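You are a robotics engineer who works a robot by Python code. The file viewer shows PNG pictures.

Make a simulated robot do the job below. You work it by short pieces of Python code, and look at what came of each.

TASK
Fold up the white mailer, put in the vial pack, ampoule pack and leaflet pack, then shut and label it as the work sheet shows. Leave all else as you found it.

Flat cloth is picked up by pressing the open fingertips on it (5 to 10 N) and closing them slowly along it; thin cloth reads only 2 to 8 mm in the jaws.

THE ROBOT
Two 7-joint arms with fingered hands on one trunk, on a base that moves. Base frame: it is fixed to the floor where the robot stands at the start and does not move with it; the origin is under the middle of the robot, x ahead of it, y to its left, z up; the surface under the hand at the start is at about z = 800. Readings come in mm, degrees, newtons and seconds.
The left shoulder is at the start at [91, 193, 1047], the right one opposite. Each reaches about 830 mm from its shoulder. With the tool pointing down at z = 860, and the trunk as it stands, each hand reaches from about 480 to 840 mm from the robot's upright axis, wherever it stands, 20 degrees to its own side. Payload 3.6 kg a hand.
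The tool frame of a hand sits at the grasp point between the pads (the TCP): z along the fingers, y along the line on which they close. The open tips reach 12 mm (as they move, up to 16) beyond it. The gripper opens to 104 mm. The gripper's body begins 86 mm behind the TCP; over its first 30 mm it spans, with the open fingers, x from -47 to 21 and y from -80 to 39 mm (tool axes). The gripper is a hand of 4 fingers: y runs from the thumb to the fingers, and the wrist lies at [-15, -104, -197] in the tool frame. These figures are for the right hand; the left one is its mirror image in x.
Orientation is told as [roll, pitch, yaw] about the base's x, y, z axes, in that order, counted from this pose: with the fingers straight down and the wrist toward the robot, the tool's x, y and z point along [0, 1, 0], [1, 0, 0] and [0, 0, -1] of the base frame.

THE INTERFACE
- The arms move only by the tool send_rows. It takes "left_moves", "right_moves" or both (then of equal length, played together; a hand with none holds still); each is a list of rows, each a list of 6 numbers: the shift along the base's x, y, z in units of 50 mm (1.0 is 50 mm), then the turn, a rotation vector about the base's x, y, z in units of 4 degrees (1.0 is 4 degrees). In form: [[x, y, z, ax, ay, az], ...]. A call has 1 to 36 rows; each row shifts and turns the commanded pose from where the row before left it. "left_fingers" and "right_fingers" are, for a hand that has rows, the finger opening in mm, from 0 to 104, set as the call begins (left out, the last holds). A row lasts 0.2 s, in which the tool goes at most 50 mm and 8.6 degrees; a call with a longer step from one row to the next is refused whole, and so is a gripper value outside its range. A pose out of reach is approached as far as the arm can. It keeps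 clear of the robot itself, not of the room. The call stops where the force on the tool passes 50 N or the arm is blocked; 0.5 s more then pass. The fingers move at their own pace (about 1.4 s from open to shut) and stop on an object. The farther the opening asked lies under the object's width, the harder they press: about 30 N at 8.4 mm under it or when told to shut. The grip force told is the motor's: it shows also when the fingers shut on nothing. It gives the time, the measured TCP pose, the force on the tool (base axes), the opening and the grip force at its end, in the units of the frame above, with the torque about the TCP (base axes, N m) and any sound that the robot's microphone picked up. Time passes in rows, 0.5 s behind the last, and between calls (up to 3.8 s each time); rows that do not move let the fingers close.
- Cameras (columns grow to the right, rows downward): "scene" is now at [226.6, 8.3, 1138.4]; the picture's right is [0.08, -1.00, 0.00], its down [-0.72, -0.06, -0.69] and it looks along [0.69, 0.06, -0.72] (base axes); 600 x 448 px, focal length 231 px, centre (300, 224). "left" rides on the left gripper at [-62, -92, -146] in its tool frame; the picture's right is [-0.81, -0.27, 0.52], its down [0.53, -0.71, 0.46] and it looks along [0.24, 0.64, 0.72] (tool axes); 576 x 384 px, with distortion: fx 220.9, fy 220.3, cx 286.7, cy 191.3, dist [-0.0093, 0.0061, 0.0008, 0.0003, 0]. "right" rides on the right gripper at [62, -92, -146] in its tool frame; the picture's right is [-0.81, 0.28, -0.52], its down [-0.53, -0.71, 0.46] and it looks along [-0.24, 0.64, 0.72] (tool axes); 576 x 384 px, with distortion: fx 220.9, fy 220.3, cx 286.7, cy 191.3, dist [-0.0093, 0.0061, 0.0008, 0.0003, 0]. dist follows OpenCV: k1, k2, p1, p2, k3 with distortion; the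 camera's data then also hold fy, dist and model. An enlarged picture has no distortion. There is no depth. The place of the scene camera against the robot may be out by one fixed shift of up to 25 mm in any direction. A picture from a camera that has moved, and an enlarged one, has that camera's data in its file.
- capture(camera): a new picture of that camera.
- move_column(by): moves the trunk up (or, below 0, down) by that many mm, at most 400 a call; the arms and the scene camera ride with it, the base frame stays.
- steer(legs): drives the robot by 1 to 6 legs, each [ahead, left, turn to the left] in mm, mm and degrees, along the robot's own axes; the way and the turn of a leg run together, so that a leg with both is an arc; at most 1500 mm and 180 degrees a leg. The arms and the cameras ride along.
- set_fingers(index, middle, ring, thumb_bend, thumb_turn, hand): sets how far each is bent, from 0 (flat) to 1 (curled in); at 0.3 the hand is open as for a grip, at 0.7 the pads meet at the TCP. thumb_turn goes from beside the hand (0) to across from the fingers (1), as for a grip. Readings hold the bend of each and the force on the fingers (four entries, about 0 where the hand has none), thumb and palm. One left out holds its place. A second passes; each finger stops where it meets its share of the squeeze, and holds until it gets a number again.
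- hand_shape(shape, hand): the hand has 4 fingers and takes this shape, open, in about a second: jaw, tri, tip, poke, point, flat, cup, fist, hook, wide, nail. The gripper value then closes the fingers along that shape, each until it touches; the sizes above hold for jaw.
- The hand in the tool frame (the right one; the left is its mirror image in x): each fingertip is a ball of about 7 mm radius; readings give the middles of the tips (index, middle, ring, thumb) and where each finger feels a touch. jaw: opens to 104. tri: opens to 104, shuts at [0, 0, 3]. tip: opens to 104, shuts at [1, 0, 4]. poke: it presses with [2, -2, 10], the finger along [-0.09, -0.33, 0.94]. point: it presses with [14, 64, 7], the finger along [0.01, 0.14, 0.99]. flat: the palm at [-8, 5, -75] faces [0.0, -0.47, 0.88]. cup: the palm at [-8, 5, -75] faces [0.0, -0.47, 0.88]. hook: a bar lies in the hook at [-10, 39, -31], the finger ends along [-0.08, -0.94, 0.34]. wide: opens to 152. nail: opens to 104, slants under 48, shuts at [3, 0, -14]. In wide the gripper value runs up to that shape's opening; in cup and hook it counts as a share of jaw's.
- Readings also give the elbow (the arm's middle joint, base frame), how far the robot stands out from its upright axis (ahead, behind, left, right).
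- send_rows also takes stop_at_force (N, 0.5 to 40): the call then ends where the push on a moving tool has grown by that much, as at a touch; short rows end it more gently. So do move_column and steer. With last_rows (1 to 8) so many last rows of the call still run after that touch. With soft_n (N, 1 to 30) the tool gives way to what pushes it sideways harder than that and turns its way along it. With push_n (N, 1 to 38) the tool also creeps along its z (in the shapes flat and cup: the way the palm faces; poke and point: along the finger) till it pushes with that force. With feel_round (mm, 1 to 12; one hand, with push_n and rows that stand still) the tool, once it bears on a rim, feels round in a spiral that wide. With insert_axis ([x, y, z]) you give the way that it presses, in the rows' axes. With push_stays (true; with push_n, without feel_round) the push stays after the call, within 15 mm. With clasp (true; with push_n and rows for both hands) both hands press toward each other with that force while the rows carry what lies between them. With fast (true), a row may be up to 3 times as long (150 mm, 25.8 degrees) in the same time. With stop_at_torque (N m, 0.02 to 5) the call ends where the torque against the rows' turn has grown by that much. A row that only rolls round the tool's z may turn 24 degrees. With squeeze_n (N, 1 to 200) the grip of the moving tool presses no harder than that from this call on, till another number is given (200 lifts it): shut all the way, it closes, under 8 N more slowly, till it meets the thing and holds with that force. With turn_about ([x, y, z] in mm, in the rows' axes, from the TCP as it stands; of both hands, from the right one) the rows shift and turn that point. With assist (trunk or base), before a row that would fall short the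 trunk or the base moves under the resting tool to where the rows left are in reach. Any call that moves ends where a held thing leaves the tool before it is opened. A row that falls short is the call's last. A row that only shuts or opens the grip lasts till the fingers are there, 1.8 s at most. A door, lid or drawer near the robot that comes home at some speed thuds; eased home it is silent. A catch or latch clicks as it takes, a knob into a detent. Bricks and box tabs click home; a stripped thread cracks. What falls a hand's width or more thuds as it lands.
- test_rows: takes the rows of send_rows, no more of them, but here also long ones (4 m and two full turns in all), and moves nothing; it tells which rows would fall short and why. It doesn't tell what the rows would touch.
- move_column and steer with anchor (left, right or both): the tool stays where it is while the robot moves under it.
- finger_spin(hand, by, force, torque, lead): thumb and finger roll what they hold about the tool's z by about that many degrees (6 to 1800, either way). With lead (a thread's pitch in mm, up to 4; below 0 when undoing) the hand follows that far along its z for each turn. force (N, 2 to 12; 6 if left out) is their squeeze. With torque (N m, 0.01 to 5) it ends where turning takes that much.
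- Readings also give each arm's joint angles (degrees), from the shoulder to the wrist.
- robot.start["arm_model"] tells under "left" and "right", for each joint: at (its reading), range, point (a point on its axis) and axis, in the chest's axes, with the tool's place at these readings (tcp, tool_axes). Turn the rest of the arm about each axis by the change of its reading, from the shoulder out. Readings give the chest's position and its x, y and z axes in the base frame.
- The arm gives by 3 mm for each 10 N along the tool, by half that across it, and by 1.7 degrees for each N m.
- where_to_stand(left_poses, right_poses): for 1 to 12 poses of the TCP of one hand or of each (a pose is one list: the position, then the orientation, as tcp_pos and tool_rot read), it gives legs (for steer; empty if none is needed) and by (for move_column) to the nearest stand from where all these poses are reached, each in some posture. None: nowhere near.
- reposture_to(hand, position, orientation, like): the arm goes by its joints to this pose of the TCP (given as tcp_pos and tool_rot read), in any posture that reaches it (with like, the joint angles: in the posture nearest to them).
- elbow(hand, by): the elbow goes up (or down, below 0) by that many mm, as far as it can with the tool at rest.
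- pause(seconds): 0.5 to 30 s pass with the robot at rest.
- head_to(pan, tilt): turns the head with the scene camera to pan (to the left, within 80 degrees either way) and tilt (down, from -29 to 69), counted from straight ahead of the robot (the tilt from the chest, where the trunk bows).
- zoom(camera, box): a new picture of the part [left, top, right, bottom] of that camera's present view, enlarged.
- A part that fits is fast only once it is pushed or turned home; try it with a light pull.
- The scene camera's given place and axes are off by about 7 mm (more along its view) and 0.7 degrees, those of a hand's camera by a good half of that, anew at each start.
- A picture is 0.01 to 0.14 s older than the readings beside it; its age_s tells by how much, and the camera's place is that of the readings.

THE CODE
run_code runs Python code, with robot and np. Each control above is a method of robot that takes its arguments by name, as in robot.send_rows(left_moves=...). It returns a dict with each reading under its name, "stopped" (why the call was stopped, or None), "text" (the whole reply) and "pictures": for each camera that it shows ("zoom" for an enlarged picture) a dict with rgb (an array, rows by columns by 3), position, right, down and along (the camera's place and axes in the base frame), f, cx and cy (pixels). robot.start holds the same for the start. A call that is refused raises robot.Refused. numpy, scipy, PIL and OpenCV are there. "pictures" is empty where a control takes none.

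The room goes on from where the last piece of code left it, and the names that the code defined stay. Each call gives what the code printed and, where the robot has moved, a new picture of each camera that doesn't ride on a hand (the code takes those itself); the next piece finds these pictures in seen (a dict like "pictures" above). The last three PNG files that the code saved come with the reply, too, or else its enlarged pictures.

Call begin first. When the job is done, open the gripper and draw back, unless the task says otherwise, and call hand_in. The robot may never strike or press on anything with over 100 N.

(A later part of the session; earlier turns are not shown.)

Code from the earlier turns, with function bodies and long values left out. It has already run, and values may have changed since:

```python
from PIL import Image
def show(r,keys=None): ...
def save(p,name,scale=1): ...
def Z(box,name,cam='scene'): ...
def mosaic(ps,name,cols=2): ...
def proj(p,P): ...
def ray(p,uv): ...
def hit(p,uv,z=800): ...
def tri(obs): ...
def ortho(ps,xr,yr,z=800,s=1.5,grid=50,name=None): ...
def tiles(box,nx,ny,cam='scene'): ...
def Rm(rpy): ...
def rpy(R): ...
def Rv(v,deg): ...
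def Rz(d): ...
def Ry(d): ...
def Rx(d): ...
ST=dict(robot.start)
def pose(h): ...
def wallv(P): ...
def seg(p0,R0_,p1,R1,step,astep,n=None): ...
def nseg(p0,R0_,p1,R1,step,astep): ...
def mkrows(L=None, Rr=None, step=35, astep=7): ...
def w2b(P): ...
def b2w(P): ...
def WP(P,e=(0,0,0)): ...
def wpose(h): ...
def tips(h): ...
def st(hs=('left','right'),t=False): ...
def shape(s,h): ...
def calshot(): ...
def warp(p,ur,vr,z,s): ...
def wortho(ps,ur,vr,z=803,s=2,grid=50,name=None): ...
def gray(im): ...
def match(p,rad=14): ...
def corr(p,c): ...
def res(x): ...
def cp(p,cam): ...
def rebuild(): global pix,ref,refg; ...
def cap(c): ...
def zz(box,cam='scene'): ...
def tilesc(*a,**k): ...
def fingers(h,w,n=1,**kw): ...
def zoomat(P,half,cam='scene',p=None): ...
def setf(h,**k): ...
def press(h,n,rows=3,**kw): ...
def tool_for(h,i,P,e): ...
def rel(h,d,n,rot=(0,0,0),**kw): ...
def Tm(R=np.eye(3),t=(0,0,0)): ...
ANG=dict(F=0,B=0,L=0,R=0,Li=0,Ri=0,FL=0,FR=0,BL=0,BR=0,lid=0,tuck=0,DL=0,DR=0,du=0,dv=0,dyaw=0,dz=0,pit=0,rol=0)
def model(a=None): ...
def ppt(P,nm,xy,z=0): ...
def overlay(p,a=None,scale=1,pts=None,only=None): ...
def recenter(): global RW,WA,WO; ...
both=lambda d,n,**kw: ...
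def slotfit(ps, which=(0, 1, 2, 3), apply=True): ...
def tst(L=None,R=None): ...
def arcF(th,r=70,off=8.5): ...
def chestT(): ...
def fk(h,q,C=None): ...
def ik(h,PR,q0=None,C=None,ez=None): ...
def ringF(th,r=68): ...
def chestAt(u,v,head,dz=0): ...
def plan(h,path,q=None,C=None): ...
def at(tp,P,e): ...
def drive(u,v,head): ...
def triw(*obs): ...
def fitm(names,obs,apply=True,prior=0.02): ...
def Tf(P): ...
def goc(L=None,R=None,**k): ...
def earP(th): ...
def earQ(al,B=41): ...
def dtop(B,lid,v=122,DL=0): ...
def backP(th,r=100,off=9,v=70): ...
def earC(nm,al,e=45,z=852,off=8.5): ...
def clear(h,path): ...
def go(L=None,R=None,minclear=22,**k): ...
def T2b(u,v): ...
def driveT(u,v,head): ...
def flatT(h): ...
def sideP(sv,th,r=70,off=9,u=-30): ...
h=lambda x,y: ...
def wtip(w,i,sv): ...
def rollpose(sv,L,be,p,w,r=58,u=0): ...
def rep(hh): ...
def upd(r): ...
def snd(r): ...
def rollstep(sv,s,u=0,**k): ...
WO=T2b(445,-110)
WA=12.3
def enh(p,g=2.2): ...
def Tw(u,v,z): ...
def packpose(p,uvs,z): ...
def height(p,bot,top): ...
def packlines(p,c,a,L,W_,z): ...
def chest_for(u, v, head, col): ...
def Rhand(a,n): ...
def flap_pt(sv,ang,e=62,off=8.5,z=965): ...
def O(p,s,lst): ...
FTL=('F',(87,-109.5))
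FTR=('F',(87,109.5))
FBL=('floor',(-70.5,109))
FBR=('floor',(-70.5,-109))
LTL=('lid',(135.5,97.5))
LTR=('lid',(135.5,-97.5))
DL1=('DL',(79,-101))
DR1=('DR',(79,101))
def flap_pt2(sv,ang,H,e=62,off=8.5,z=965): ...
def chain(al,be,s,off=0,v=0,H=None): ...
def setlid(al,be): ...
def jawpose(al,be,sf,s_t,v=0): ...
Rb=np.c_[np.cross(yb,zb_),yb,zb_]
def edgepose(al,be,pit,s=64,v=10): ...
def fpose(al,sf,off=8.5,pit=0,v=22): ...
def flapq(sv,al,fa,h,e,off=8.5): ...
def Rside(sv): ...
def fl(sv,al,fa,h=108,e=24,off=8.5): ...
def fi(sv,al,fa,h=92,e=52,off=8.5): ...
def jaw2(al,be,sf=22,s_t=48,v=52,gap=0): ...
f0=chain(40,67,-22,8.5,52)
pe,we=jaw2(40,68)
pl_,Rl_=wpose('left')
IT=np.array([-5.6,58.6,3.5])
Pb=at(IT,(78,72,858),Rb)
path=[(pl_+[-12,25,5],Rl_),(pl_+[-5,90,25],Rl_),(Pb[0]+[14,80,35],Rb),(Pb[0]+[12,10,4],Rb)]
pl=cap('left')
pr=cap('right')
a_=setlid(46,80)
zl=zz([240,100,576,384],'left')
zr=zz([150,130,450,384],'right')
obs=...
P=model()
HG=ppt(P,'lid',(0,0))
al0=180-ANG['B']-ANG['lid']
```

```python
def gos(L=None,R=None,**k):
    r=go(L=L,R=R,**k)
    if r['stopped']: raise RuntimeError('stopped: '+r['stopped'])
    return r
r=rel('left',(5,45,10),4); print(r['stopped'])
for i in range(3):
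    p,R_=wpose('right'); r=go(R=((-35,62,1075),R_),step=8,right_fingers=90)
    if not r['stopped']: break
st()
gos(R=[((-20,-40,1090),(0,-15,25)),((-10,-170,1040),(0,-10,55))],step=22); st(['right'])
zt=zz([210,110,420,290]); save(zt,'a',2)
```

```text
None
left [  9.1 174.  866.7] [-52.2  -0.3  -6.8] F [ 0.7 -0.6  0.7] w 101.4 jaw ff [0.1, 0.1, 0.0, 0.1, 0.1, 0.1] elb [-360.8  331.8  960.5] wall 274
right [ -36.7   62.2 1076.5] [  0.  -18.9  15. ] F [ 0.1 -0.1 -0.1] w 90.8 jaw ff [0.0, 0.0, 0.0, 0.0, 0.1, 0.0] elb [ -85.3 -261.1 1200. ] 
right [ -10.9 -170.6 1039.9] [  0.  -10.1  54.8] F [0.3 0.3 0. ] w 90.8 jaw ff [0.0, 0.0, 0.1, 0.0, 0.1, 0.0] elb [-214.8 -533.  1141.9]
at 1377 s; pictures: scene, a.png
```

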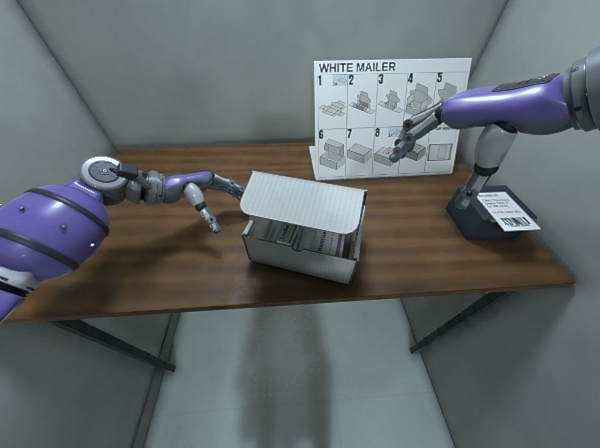

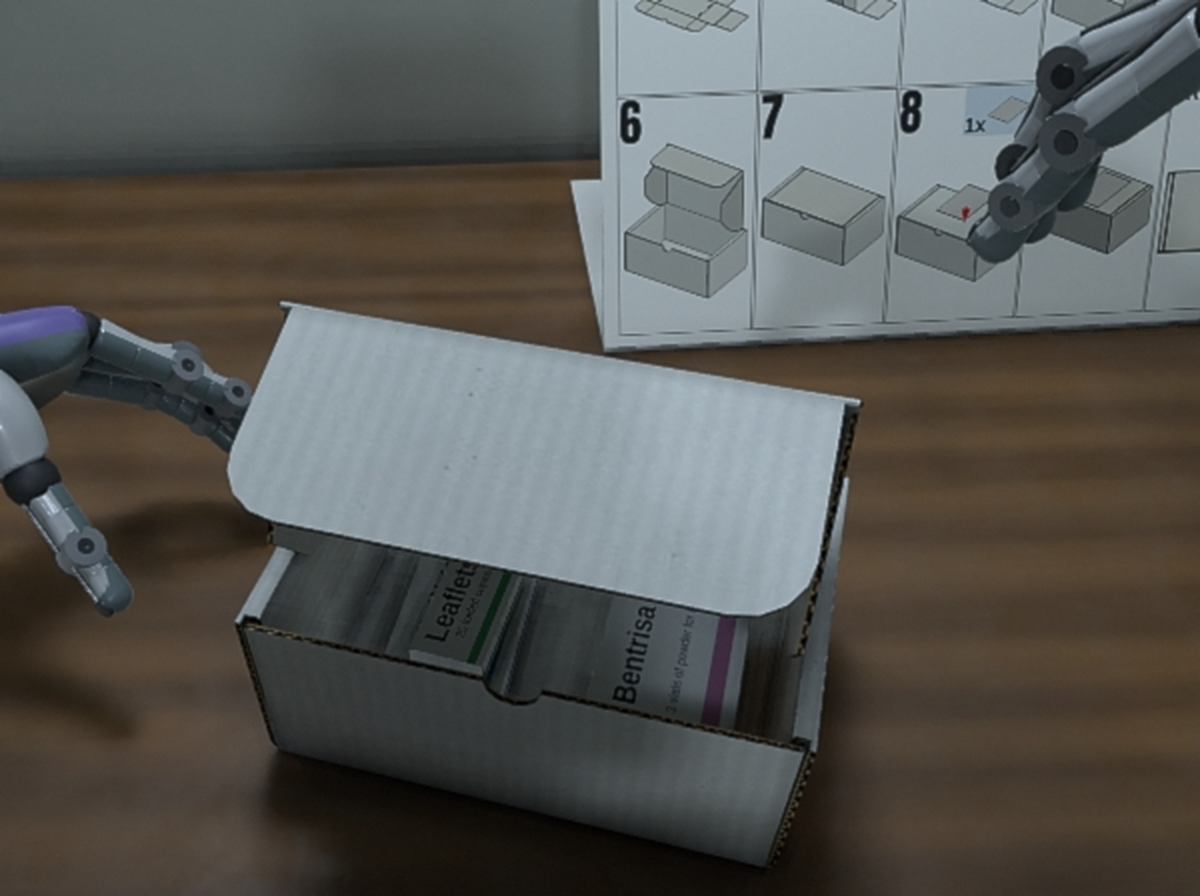

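```python
st(t=True)
obs=O(zt,2,[((235,622),*FTL),((816,751),*FTR),((275,749),*FBL),((768,868),*FBR),((280,303),*LTL),((862,401),*LTR),((229,460),'tuck',(61,92.5)),((812,580),'tuck',(61,-92.5)),((272,520),'tuck',(81,72)),((736,613),'tuck',(81,-72)),((848,478),'R',(88,70.5)),((801,655),*DR1)])
fitm(['du','dv','dyaw','lid','tuck'],obs); recenter(); P=model(); HG=ppt(P,'lid',(0,0)); al0=180-ANG['B']-ANG['lid']; print(HG,al0,'box T',Tf(WO),WA-12)
ps=cap('scene'); zt2=zz([210,110,420,290])
Image.fromarray(overlay(zt2,scale=2,only=['lid','tuck','DL','DR','F','R'])).save('a.png')
```

```text
left [  9.1 173.9 866.2] [-52.2  -0.2  -6.8] F [ 0.2  0.3 -0.4] w 101.4 jaw ff [0.1, 0.0, 0.0, 0.0, 0.1, 0.1] elb [-362.7  330.4  964.9] wall 273
  tips [[66.6, 160.9, 869.2], [68.7, 169.8, 855.6], [70.6, 184.1, 844.7], [-49.9, 179.2, 864.1]] J [69.9, 40.5, -33.8, 75.5, 103.1, -61.5, 0.4]
right [ -10.9 -170.6 1039.9] [  0.  -10.1  54.8] F [0.3 0.3 0. ] w 90.8 jaw ff [0.0, 0.0, 0.1, 0.0, 0.1, 0.0] elb [-214.8 -533.  1141.9] 
  tips [[14.7, -124.6, 1045.3], [27.7, -135.2, 1045.0], [41.7, -143.6, 1048.4], [-40.6, -213.8, 1028.0]] J [115.2, 75.3, -68.7, 125.8, 89.5, -57.8, 12.3]
{'du': -0.3, 'dv': -1.7, 'dyaw': -0.5, 'lid': 35.1, 'tuck': 70.8} res mm [0.8 0.1 0.4 2.4 0.6 0.1 0.8 2.4 2.1 2.4 0.3 1. ]
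frame [484.2 -54.2   0. ] -6.35
[ 67.2   0.  890. ] 53.40495174062236 box T [ 462.3 -153.7] -18.346536181479486
at 1377 s; pictures: a.png
```

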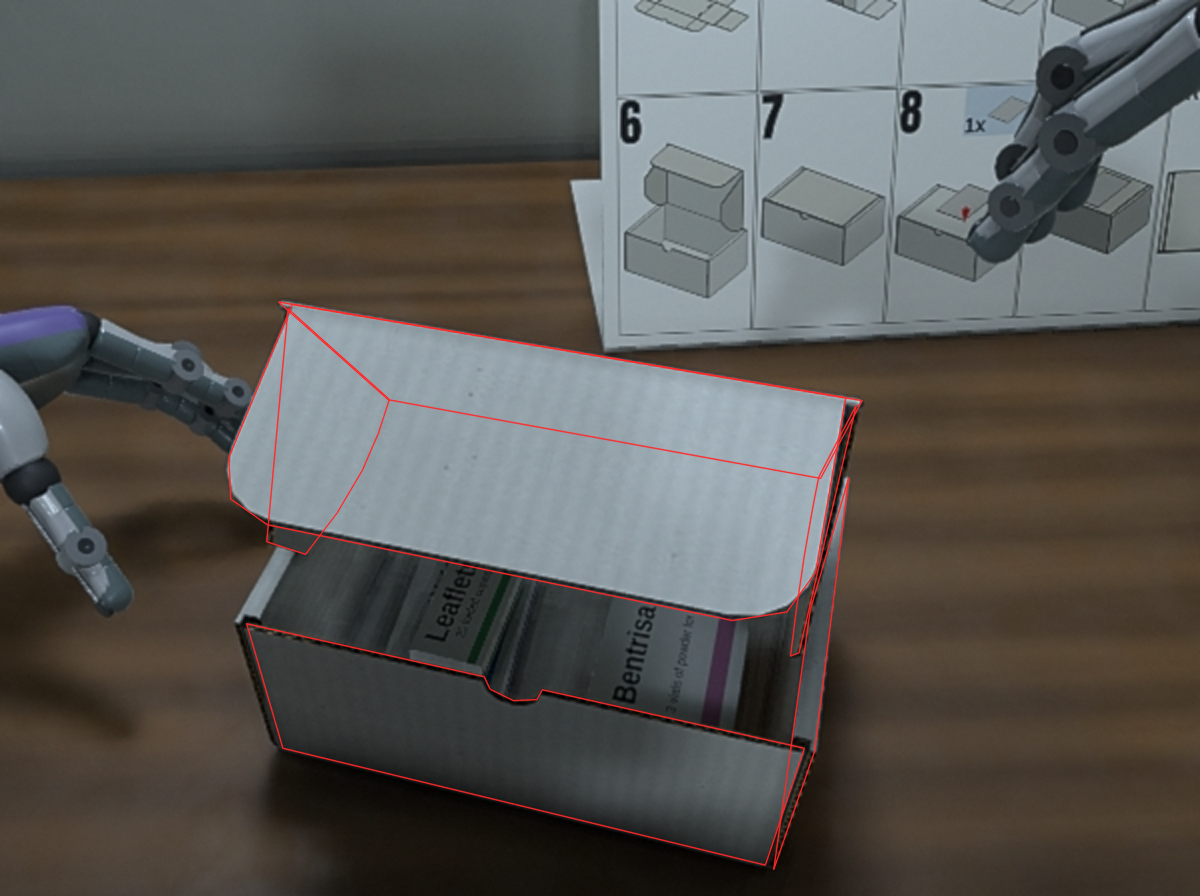

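```python
IT=np.array(ST['left_fingertips'][0]); Pb=at(IT,(77,74,858),Rb)
path=[(Pb[0]+[20,85,12],Rb),(Pb[0]+[18,12,3],Rb)]
plan('left',path)
gos(L=path,step=12,astep=5); gos(L=(Pb[0]+[9,0,0],Rb),step=5,stop_at_force=2.5); go(L=Pb,step=3,stop_at_force=2); st(['left'],True)
upd(robot.elbow(hand='right',by=-110))
ep=(0,-50,18); Pp=np.array([-92.,-80,848])
pathR=[((-110,-190,980),(0,-25,40)),((-135,-110,900),ep),(Pp+[-12,0,5],ep)]
plan('right',pathR); print(clear('right',pathR))
gos(R=pathR,step=20,astep=6,right_fingers=0); st(['right'],True)
zt=zz([210,110,420,290]); Image.fromarray(overlay(zt,scale=2,only=['lid','tuck','F','R'])).save('a.png')
pl=cap('left'); pr=cap('right'); mosaic([overlay(pl,only=['lid','tuck','DL','F','L']),overlay(pr,only=['lid','tuck','F','L'])],'b')
```

```text
l [ 91  24 -37  32 104 -84 -27] err 0.1 elb [-256.  273. 1019.] wr [ 10. 378. 977.] wall 186
l [ 82  24 -38  53 102 -75 -14] err 0.0 elb [-279.  269.  980.] wr [  8. 306. 968.] wall 190
left [ 25.4 100.4 855.2] [-52.   -0.1 -21.6] F [ 0.4  0.2 -0.7] w 101.4 jaw ff [0.6, 0.0, 0.0, 0.0, 0.1, 0.1] elb [-299.4  278.5  965.7] wall 205
  tips [[77.7, 73.1, 858.1], [81.9, 81.2, 844.5], [87.4, 94.6, 833.6], [-30.4, 120.5, 853.2]] J [78.4, 27.5, -39.2, 62.1, 102.8, -71.5, -9.9]
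r [ 27  40  25 143  74 -79   1] err 59.1 elb [-324. -475.  909.] wr [-159. -356. 1115.] wall -502
r [-20 -12 -15 143  30  -4 -48] err 20.8 elb [-618. -259.  926.] wr [-339. -182.  918.] wall -205
r [-13 -18 -12 136  27 -11 -49] err 0.0 elb [-590. -221.  906.] wr [-307. -162.  900.] wall -178
134.58091661801882
TEST: right hand would fall short: row 3, 4, 5, 6, 7, 8, 9, 10, 11, 12 (row 3: joint 4 at its end (1 is at the shoulder); short by 3.0 mm and 1.0 degrees; another posture of the arm reaches the last pose; with assist the robot looks for a place from which the rows are in reach)
right fingertips at the last pose, as now bent (base frame): [[408.0, -108.0, 890.0], [411.0, -125.0, 890.0], [412.0, -142.0, 892.0], [342.0, -128.0, 810.0]]
Traceback (most recent call last):
  File "code211", line 9, in <module>
    gos(R=pathR,step=20,astep=6,right_fingers=0); st(['right'],True)
    ~~~^^^^^^^^^^^^^^^^^^^^^^^^^^^^^^^^^^^^^^^^^
  File "code209", line 2, in gos
    r=go(L=L,R=R,**k)
  File "code74", line 16, in go
    return _go(L=L,R=R,**k)
  File "code8", line 35, in go
    if test is True: raise RuntimeError('unreachable')
                     ^^^^^^^^^^^^^^^^^^^^^^^^^^^^^^^^^
RuntimeError: unreachable
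at 1384 s; pictures: scene
```

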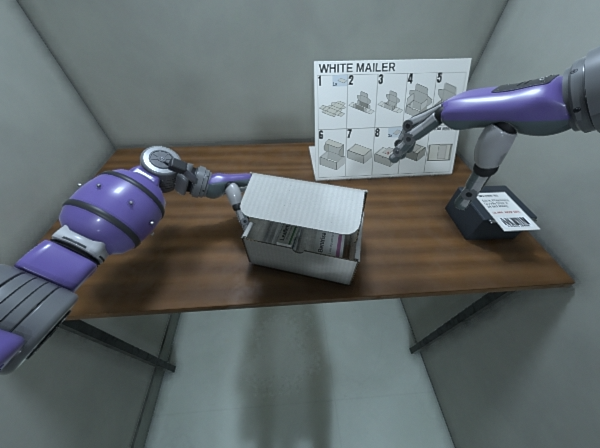

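```python
def corner(sv,yaw,down):
    c,s=np.cos(np.radians(yaw)),np.sin(np.radians(yaw)); y=np.array([c,sv*s,0]); z=np.array([s,-sv*c,0])*np.cos(np.radians(down))+[0,0,-np.sin(np.radians(down))]; return np.c_[np.cross(y,z),y,z]
st(['right'],True)
THr=np.array([0.,-53,2])
for yaw,down in [(15,45),(10,50),(0,50),(20,36)]:
    Rc=corner(-1,yaw,down); Pc=at(THr,(-92,-92,860),Rc); print(yaw,down,(Pc[0]+np.array(ST['right_fingertips'])@Rc.T).round(0).tolist()); plan('right',[(Pc[0]+[0,-70,40],Rc),Pc])
Rs=Rx(38)@Rm((0,0,90)); Ps=(np.array([-115.,-85,850]),Rs); print('side',(Ps[0]+np.array([[6,7,4],[-28,8,0],[0,-8,3]])@Rs.T).round(0).tolist())
Rs=Rx(35)@Rm((0,0,90)); 
for e in [(0,-20,90),(0,-35,80),(0,-35,65)]:
    R_=Rz(e[2])@Rm((0,e[1],0)); Ps=at((-28,8,0),(-92,-85,850),R_); print(e,(Ps[0]+np.array([[6,7,4],[-28,8,0],[0,-8,3]])@R_.T).round(0).tolist()); plan('right',[(Ps[0]+[0,-80,70],R_),Ps])
```

```text
right [  -9.3 -169.  1039.7] [  0.1 -10.1  55.3] F [-0.3 -0.  -0.6] w 90.8 jaw ff [0.0, 0.0, 0.0, 0.1, 0.0, 0.0] elb [-184.7 -480.5 1028. ] 
  tips [[15.8, -122.8, 1045.1], [29.0, -133.3, 1044.7], [43.0, -141.5, 1048.2], [-38.6, -212.4, 1027.8]] J [74.1, 55.7, -15.6, 125.9, 78.7, -84.2, 9.4]
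15 45 [[11.0, -114.0, 863.0], [7.0, -125.0, 851.0], [5.0, -139.0, 841.0], [-93.0, -92.0, 859.0]]
r [ 21  16  14 143  32 -80  54] err 7.2 elb [-384. -368.  842.] wr [-173. -299. 1027.] wall -382
r [ 20   6  -2 140  13 -74  54] err 0.0 elb [-406. -313.  830.] wr [-181. -225.  990.] wall -323
10 50 [[13.0, -105.0, 862.0], [9.0, -117.0, 851.0], [9.0, -132.0, 843.0], [-93.0, -92.0, 859.0]]
r [ 25  22  10 143  33 -84  55] err 1.7 elb [-358. -392.  852.] wr [-165. -291. 1043.] wall -413
r [ 25  13  -6 138  15 -79  56] err 0.0 elb [-370. -341.  835.] wr [-167. -221. 1003.] wall -361
0 50 [[14.0, -86.0, 862.0], [12.0, -99.0, 851.0], [14.0, -114.0, 843.0], [-93.0, -92.0, 859.0]]
r [ 27  28   9 139  44 -80  50] err 0.0 elb [-341. -416.  866.] wr [-143. -302. 1043.] wall -441
r [ 29  19  -5 135  28 -76  51] err 0.0 elb [-346. -365.  844.] wr [-144. -232. 1003.] wall -391
20 36 [[9.0, -124.0, 863.0], [4.0, -132.0, 850.0], [2.0, -144.0, 839.0], [-93.0, -92.0, 859.0]]
r [ 16   5  20 143  34 -72  48] err 7.8 elb [-428. -320.  833.] wr [-191. -309. 1000.] wall -323
r [ 14  -6   5 139  16 -64  46] err 0.0 elb [-456. -259.  835.] wr [-199. -234.  965.] wall -256
side [[-121.0, -77.0, 851.0], [-87.0, -79.0, 855.0], [-115.0, -89.0, 843.0]]
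(0, -20, 90) [[-126.0, -85.0, 846.0], [-92.0, -85.0, 850.0], [-120.0, -99.0, 842.0]]
r [ 30  42  11 131  95 -83 -39] err 0.0 elb [-309. -475.  914.] wr [-105. -338. 1067.] wall -507
r [ 32  32  -7 127  77 -77 -41] err 0.0 elb [-311. -420.  875.] wr [-105. -258.  997.] wall -454
(0, -35, 80) [[-125.0, -78.0, 846.0], [-92.0, -85.0, 850.0], [-122.0, -91.0, 838.0]]
r [ 19  26  23 133  95 -79 -46] err 0.0 elb [-380. -426.  867.] wr [-140. -365. 1017.] wall -438
r [ 19  17   6 128  79 -72 -53] err 0.0 elb [-396. -374.  844.] wr [-140. -285.  947.] wall -384
(0, -35, 65) [[-122.0, -69.0, 846.0], [-92.0, -85.0, 850.0], [-122.0, -83.0, 838.0]]
r [ 50  96 -57 143  93   9 -28] err 0.7 elb [-300. -575. 1156.] wr [-190. -346. 1017.] wall -605
r [ 78  72 -93 136 140  20 -85] err 0.1 elb [-230. -531. 1057.] wr [-191. -266.  947.] wall -585
at 1384 s; pictures: none, as the robot has not moved
```

```python
Rq=Rz(88)@Rm((0,-22,0)); RT=(-28,8,0)
pathR=[((-70,-195,1000),(0,-15,75)),at(RT,(-100,-165,900),Rq),at(RT,(-100,-88,850),Rq)]
plan('right',pathR); print(clear('right',pathR))
gos(R=pathR,step=18,astep=6,right_fingers=0); st(['right'],True)
zt=zz([210,110,420,290]); Image.fromarray(overlay(zt,scale=2,only=['lid','tuck','F','R'])).save('b.png')
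gos(R=[at(RT,(-78,-88,850),Rq),at(RT,(-58,-104,850),Rq),at(RT,(-38,-116,850),Rq)],step=5,stop_at_force=6); st(t=True)
zt=zz([210,100,420,280]); save(zt,'a',2)
```

```text
r [ 47  51  10 131  93 -86 -17] err 0.0 elb [-247. -492.  966.] wr [ -95. -346. 1164.] wall -543
r [ 24  39  13 132  93 -81 -43] err 0.0 elb [-339. -469.  901.] wr [-119. -343. 1041.] wall -493
r [ 28  30  -4 129  76 -77 -42] err 0.0 elb [-333. -418.  868.] wr [-119. -266.  991.] wall -445
94.46148014875291
right [-128.1  -93.5  848. ] [ -0.3 -21.9  88.1] F [ 0.1 -0.4  0.6] w 0.0 jaw ff [0.1, 0.0, 0.0, 0.0, 0.0, 0.0] elb [-310.8 -457.6  898. ] 
  tips [[-138.3, -90.6, 845.6], [-117.2, -91.4, 844.9], [-100.6, -90.4, 849.6], [-128.5, -94.7, 846.4]] J [30.2, 39.9, -10.7, 129.2, 79.7, -65.9, -39.7]
left [ 25.8 100.6 854.9] [-52.1  -0.1 -21.7] F [ 1.1  0.1 -0.5] w 100.8 jaw ff [0.7, 0.0, 0.0, 0.0, 0.0, 0.0] elb [-298.8  278.5  969.4] wall 205
  tips [[78.6, 74.9, 859.2], [82.3, 81.3, 844.2], [87.7, 94.7, 833.3], [-30.0, 120.9, 852.9]] J [78.5, 27.6, -39.5, 61.8, 103.1, -71.4, -10.1]
right [ -65.6 -121.6  845.5] [  0.3 -21.8  88.1] F [-0.4 -0.  -0.5] w 0.0 jaw ff [0.1, 0.1, 0.3, 0.0, 0.1, 0.1] elb [-279.3 -452.3  907. ] 
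  tips [[-73.8, -121.2, 842.6], [-53.4, -118.4, 843.6], [-38.3, -119.0, 846.9], [-65.3, -117.4, 848.1]] J [37.8, 41.1, -9.3, 116.1, 88.3, -69.4, -48.2]
at 1391 s; pictures: scene, b.png, a.png
```

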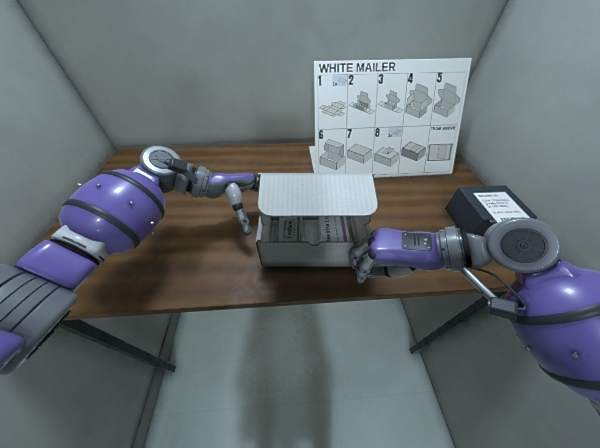

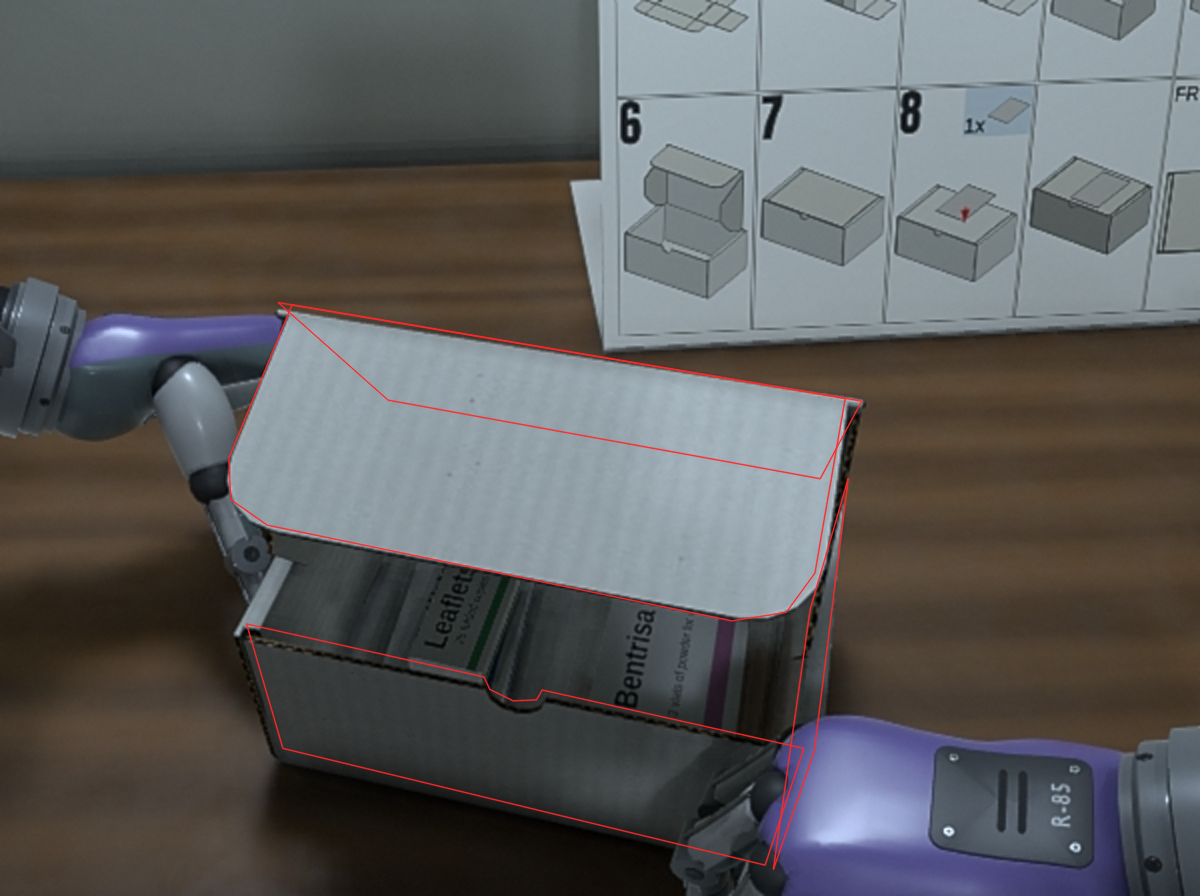

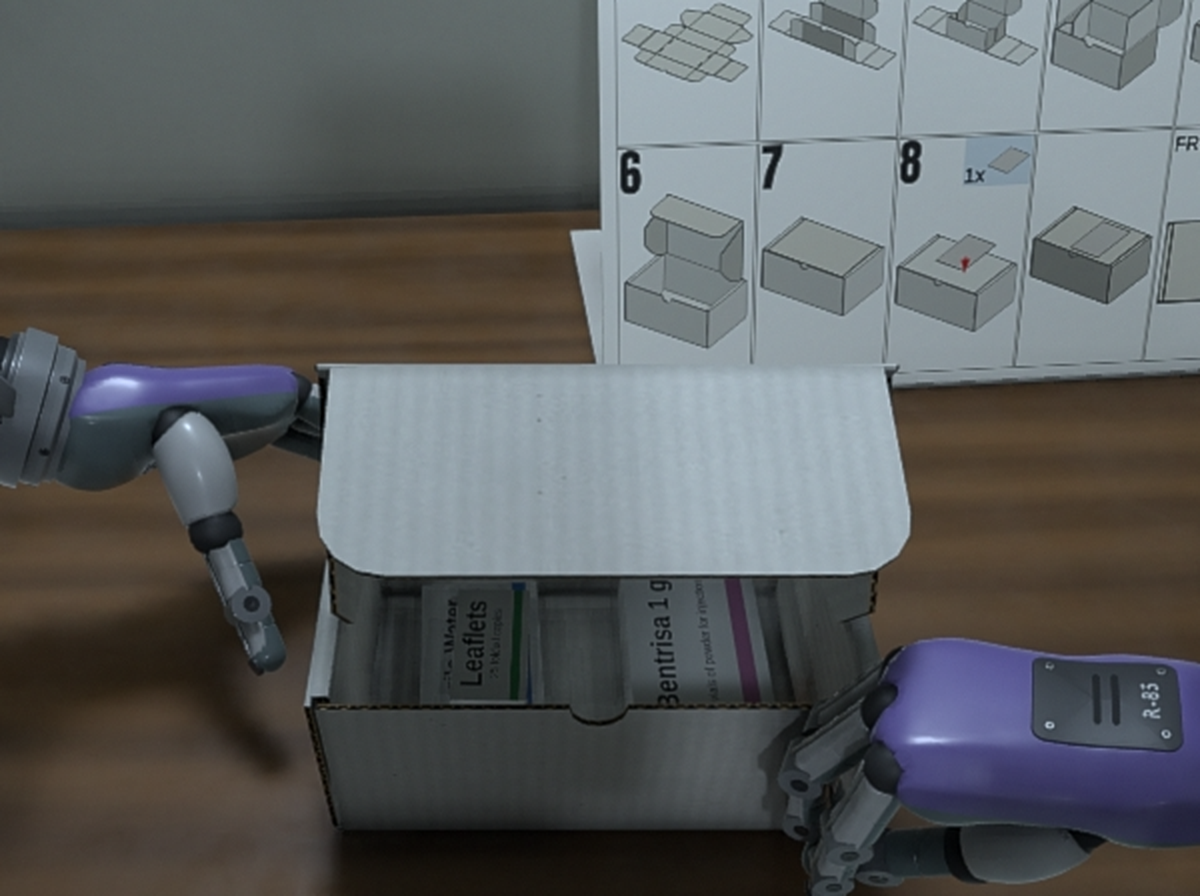

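```python
gos(R=[at(RT,(-70,-125,852),Rq),at(RT,(-75,-200,910),Rq),((-50,-225,1000),(0,-15,75))],step=15,right_fingers=58); 
zt=zz([220,130,420,290]); save(zt,'a',2); zl=zz([240,60,576,384],'left'); save(zl,'b',2)
```

```text
at 1395 s; pictures: scene, a.png, b.png
```

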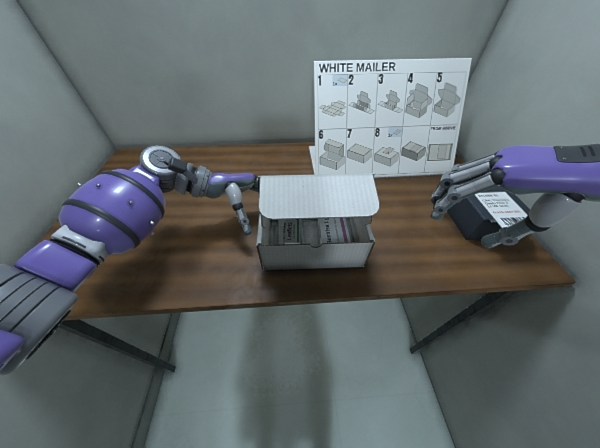

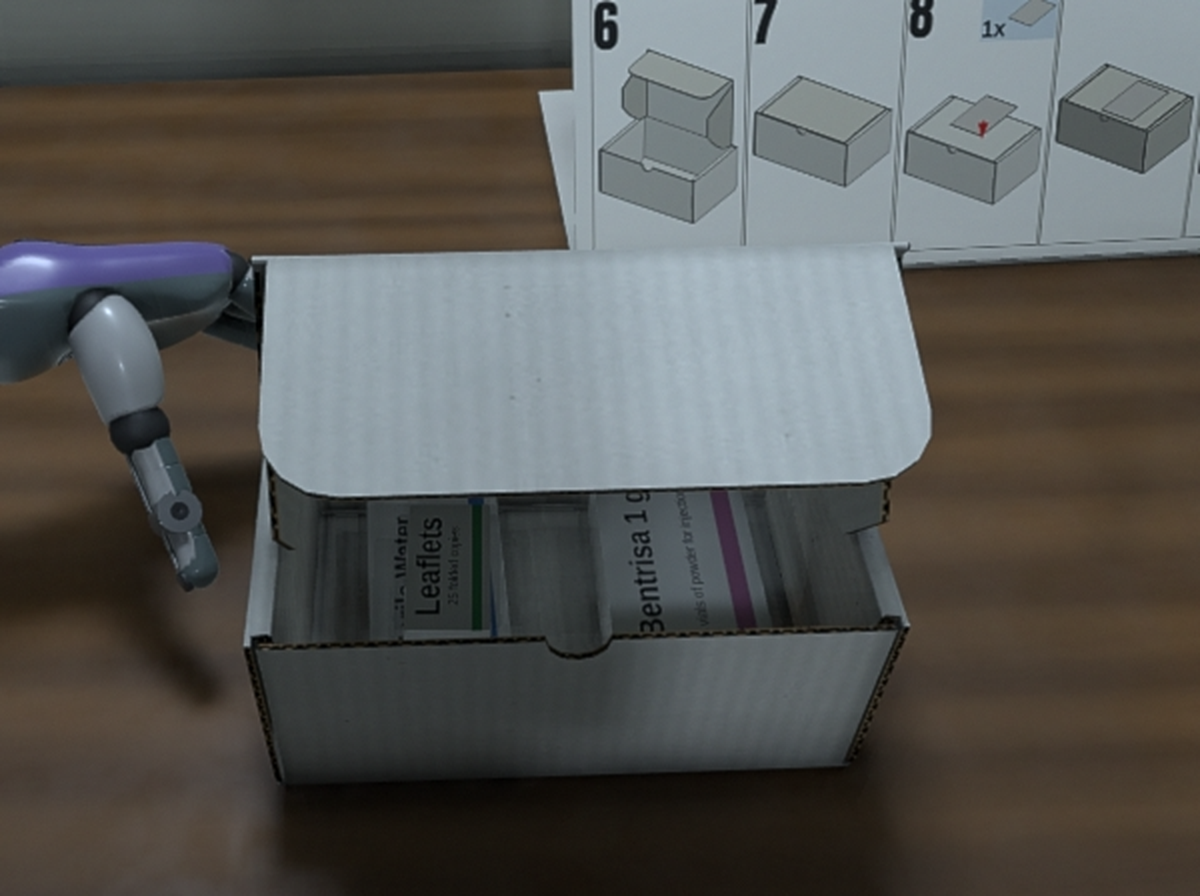

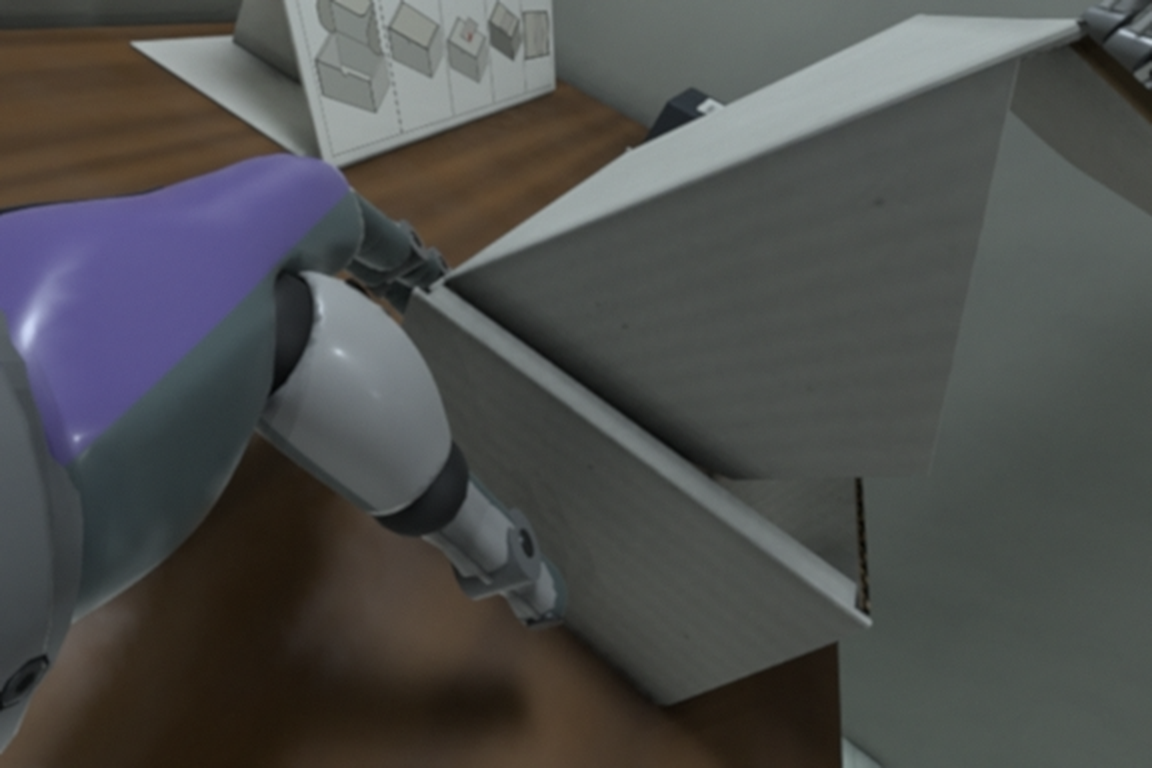

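```python
ANG.update(du=20,dv=-20,dyaw=15)
obs=O(zt,2,[((244,647),*FTL),((910,627),*FTR),((281,784),*FBL),((848,765),*FBR),((251,259),*LTL),((910,244),*LTR),((259,425),'tuck',(61,92.5)),((931,410),'tuck',(61,-92.5)),((331,497),'tuck',(81,72)),((861,482),'tuck',(81,-72))])
obs+=O(zl,2,[((1078,33),*LTL),((928,476),*DL1),((872,624),*FTL),((667,705),*FBL),((413,289),'L',(88,-70.5))])
fitm(['du','dv','dyaw','lid','tuck'],obs); recenter(); P=model(); HG=ppt(P,'lid',(0,0)); al0=180-ANG['B']-ANG['lid']; print(HG,al0,'box T',Tf(WO),WA-12, 'base W',b2w([*ST['robot x, y, heading'][:2],0]),ST['robot x, y, heading'][2]-WA); st(t=True)
from scipy.optimize import brentq
TR=np.array(ST['right_fingertips'][3]); IRr=np.array(ST['right_fingertips'][0]); print(TR,IRr)
def thumbpose(al,be,s_t=54,v=55,gapf=2.5,gapt=0):
    t=chain(al,be,s_t,8.5+gapt,v); a=np.radians(al); n=np.array([np.sin(a),0,np.cos(a)])
    def g(p): return (t+Rm((0,p,0))@(IRr-TR)-np.array([HG[0],0,HG[2]]))@n-(8.5+gapf)
    ps_=np.arange(30,-50,-1.); gs=np.array([g(p) for p in ps_]); i=np.argmax(gs>0); p=brentq(g,ps_[i],ps_[i-1]) if i>0 else ps_[0]
    f=t+Rm((0,p,0))@(IRr-TR); sf=135.5-(f-HG)@np.array([-np.cos(a),0,np.sin(a)])
    return at(TR,t,(0,p,0)),p,sf
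for al,be in [(52,71),(50,85),(47,98),(44,109),(40,110.5),(36,111),(32,110),(29,109)]:
    q,p,sf=thumbpose(al,be); print(al,be,q[0].round(0),'pitch %.0f sf %.0f'%(p,sf),'tip',chain(al,be,81).round(1),'thumb',chain(al,be,54,8.5).round(0))
plan('right',[thumbpose(*x)[0] for x in [(52,71),(44,109),(29,109)]],q=[115,16,-80,115,45,-100,90])
```

```text
{'du': 14.7, 'dv': -9.6, 'dyaw': 17.4, 'lid': 34.2, 'tuck': 67.5} res mm [1.2 1.3 1.4 1.3 1.  0.5 2.4 1.7 0.6 2.9 2.3 2.1 2.3 1.6 1.8]
frame [497.7 -65.4   0. ] 11.01
[ 67.2   0.  890. ] 54.32072937308474 box T [ 473.2 -167.5] -0.9925568569942946 base W [-529.5   64.2    0. ] -2.607443143005705
left [ 43.2 101.8 854.9] [-52.1  -0.1 -39.1] F [ 0.7 -0.8 -0.6] w 103.6 jaw ff [0.0, 0.1, 0.1, 0.1, 0.0, 0.0] elb [-213.2  368.5  969.4] wall 205
  tips [[84.9, 60.6, 858.0], [91.4, 66.4, 844.2], [100.6, 77.6, 833.3], [-3.9, 137.8, 852.9]] J [78.6, 27.6, -39.5, 61.9, 103.1, -71.4, -10.1]
right [-125.5 -190.1 1000.3] [  0.2 -15.3  57.3] F [-0.   0.5 -0.1] w 57.8 jaw ff [0.0, 0.0, 0.0, 0.1, 0.0, 0.0] elb [-430.2 -418.6 1020.7] 
  tips [[-111.2, -156.7, 1005.9], [-96.5, -165.7, 1005.7], [-82.8, -176.0, 1008.9], [-143.6, -219.5, 988.5]] J [40.6, 65.1, 10.2, 124.2, 103.1, -73.6, -25.4]
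[ -0.6 -36.4   2.3] [ 6.  36.   4.1]
52 71 [-34.  56. 992.] pitch -4 sf 16 tip [-92.8   0.  970.4] thumb [-70.   0. 987.]
50 85 [-34.  56. 981.] pitch -14 sf 21 tip [-86.3   0.  947.3] thumb [-69.   0. 970.]
47 98 [-32.  56. 967.] pitch -19 sf 30 tip [-76.2   0.  926.1] thumb [-66.   0. 952.]
44 109 [-28.  56. 954.] pitch -21 sf 42 tip [-64.5   0.  910.7] thumb [-61.   0. 939.]
40 110.5 [-30.  56. 946.] pitch -24 sf 44 tip [-63.6   0.  900.7] thumb [-63.   0. 929.]
36 111 [-34.  56. 939.] pitch -28 sf 44 tip [-63.4   0.  891.4] thumb [-65.   0. 920.]
32 110 [-38.  56. 932.] pitch -33 sf 43 tip [-64.6   0.  882.5] thumb [-67.   0. 911.]
29 109 [-41.  56. 927.] pitch -36 sf 42 tip [-65.4   0.  875.9] thumb [-69.   0. 904.]
r [116  23 -78 118  50 -99  84] err 0.0 elb [-173. -243. 1126.] wr [-153.   41. 1181.] wall -407
r [111  25 -90 127  24 -99  93] err 0.0 elb [-178. -248. 1094.] wr [-196.   41. 1101.] wall -413
r [ 107   23 -103  130   -2 -105  101] err 0.0 elb [-181. -240. 1065.] wr [-241.   41. 1026.] wall -404
at 1395 s; pictures: none, as the robot has not moved
```

```python
Rb3=Rz(-1.5)@Rb; IT=np.array(ST['left_fingertips'][0]); Pb=at(IT,(76,73,858),Rb3); print((Pb[0]+np.array(ST['left_fingertips'])@Rb3.T).round(1))
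gos(L=(Pb[0]+[10,6,0],Rb3),step=5,astep=3); go(L=(Pb[0]+[3,0,0],Rb3),step=3,stop_at_force=2); go(L=Pb,step=2,stop_at_force=2); st(['left'],True)
q0=thumbpose(54.3,67.5,gapt=2,gapf=4)[0]
upd(robot.elbow(hand='right',by=40))
pathR=[((-80,-140,1070),(0,-12,35)),((-40,-30,1075),(0,-5,10)),(q0[0]+[0,0,45],q0[1])]
plan('right',pathR)
gos(R=pathR,step=20,astep=6); goc(R=q0,step=6,stop_at_force=3); st(t=True)
pl=cap('left'); pr=cap('right'); mosaic([overlay(pl,only=['lid','tuck','DL','F','L']),overlay(pr,only=['lid','tuck','F','L'])],'b')
```

```text
[[ 76.   73.  858. ]
 [ 80.6  80.3 844.3]
 [ 86.5  93.6 833.4]
 [-30.3 123.5 853.2]]
left [ 25.3 101.1 855.7] [-51.9   0.  -23.3] F [ 1.2  1.  -0.2] w 103.4 jaw ff [0.6, 0.0, 0.0, 0.0, 0.0, 0.0] elb [-260.2  419.3  946.3] wall 256
  tips [[77.6, 71.6, 858.5], [81.2, 80.2, 844.9], [87.0, 93.5, 834.1], [-29.9, 123.0, 853.8]] J [67.0, 37.4, -38.3, 86.7, 93.2, -53.1, 12.7]
r [ 79  56 -15 129  80 -86  16] err 0.0 elb [-325. -395. 1042.] wr [-189. -235. 1241.] wall -557
r [ 101   28  -40  123   51 -113   51] err 0.0 elb [-196. -274. 1065.] wr [-157.  -66. 1262.] wall -438
r [ 109   16  -58  112   48 -114   71] err 0.0 elb [-165. -208. 1095.] wr [-138.   41. 1241.] wall -372
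left [ 23.7 102.2 856. ] [-51.9   0.  -23.3] F [-0.1 -1.  -0.6] w 100.8 jaw ff [0.0, 0.0, 0.0, 0.0, 0.0, 0.1] elb [-267.1  416.3  949.8] wall 253
  tips [[76.2, 74.6, 859.0], [79.6, 81.3, 845.2], [85.4, 94.6, 834.4], [-31.5, 124.1, 854.1]] J [66.6, 37.2, -38.4, 86.3, 93.3, -52.9, 12.2]
right [ -30.2   55.9 1001.7] [-0.2 -0.8  0.2] F [-0.1  0.5  0.1] w 57.8 jaw ff [0.0, 0.0, 0.0, 0.0, 0.0, 0.1] elb [-172.3 -239.5 1134.5] 
  tips [[5.9, 62.0, 998.1], [6.2, 44.8, 997.9], [5.9, 27.7, 1001.5], [-66.5, 55.2, 998.9]] J [117.2, 22.6, -76.9, 114.2, 54.3, -99.0, 81.5]
at 1406 s; pictures: scene, b.png
```

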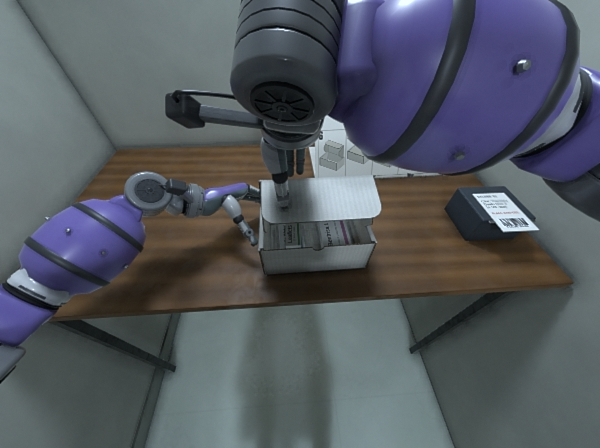

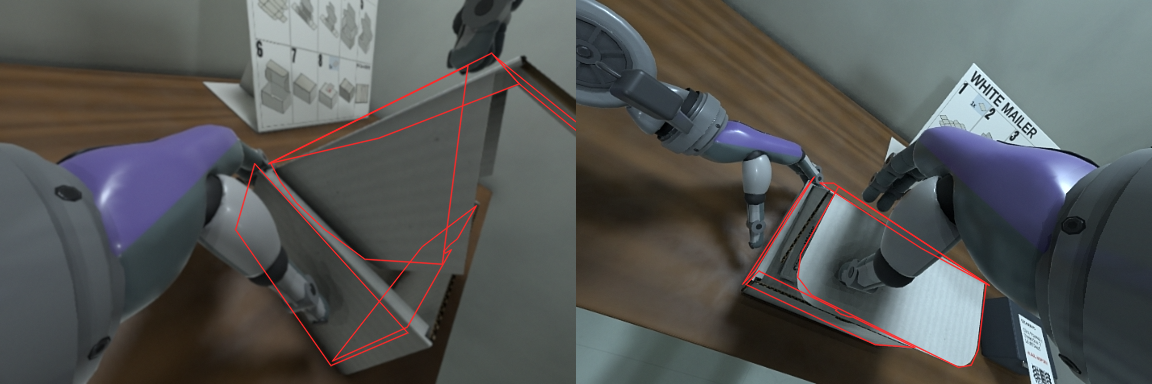

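```python
zl=zz([230,30,576,384],'left'); save(zl,'a',2); zr=zz([130,150,440,384],'right'); save(zr,'b',2); zt=zz([220,150,400,285]); save(zt,'c',2)
```

```text
at 1406 s; pictures: a.png, b.png, c.png
```

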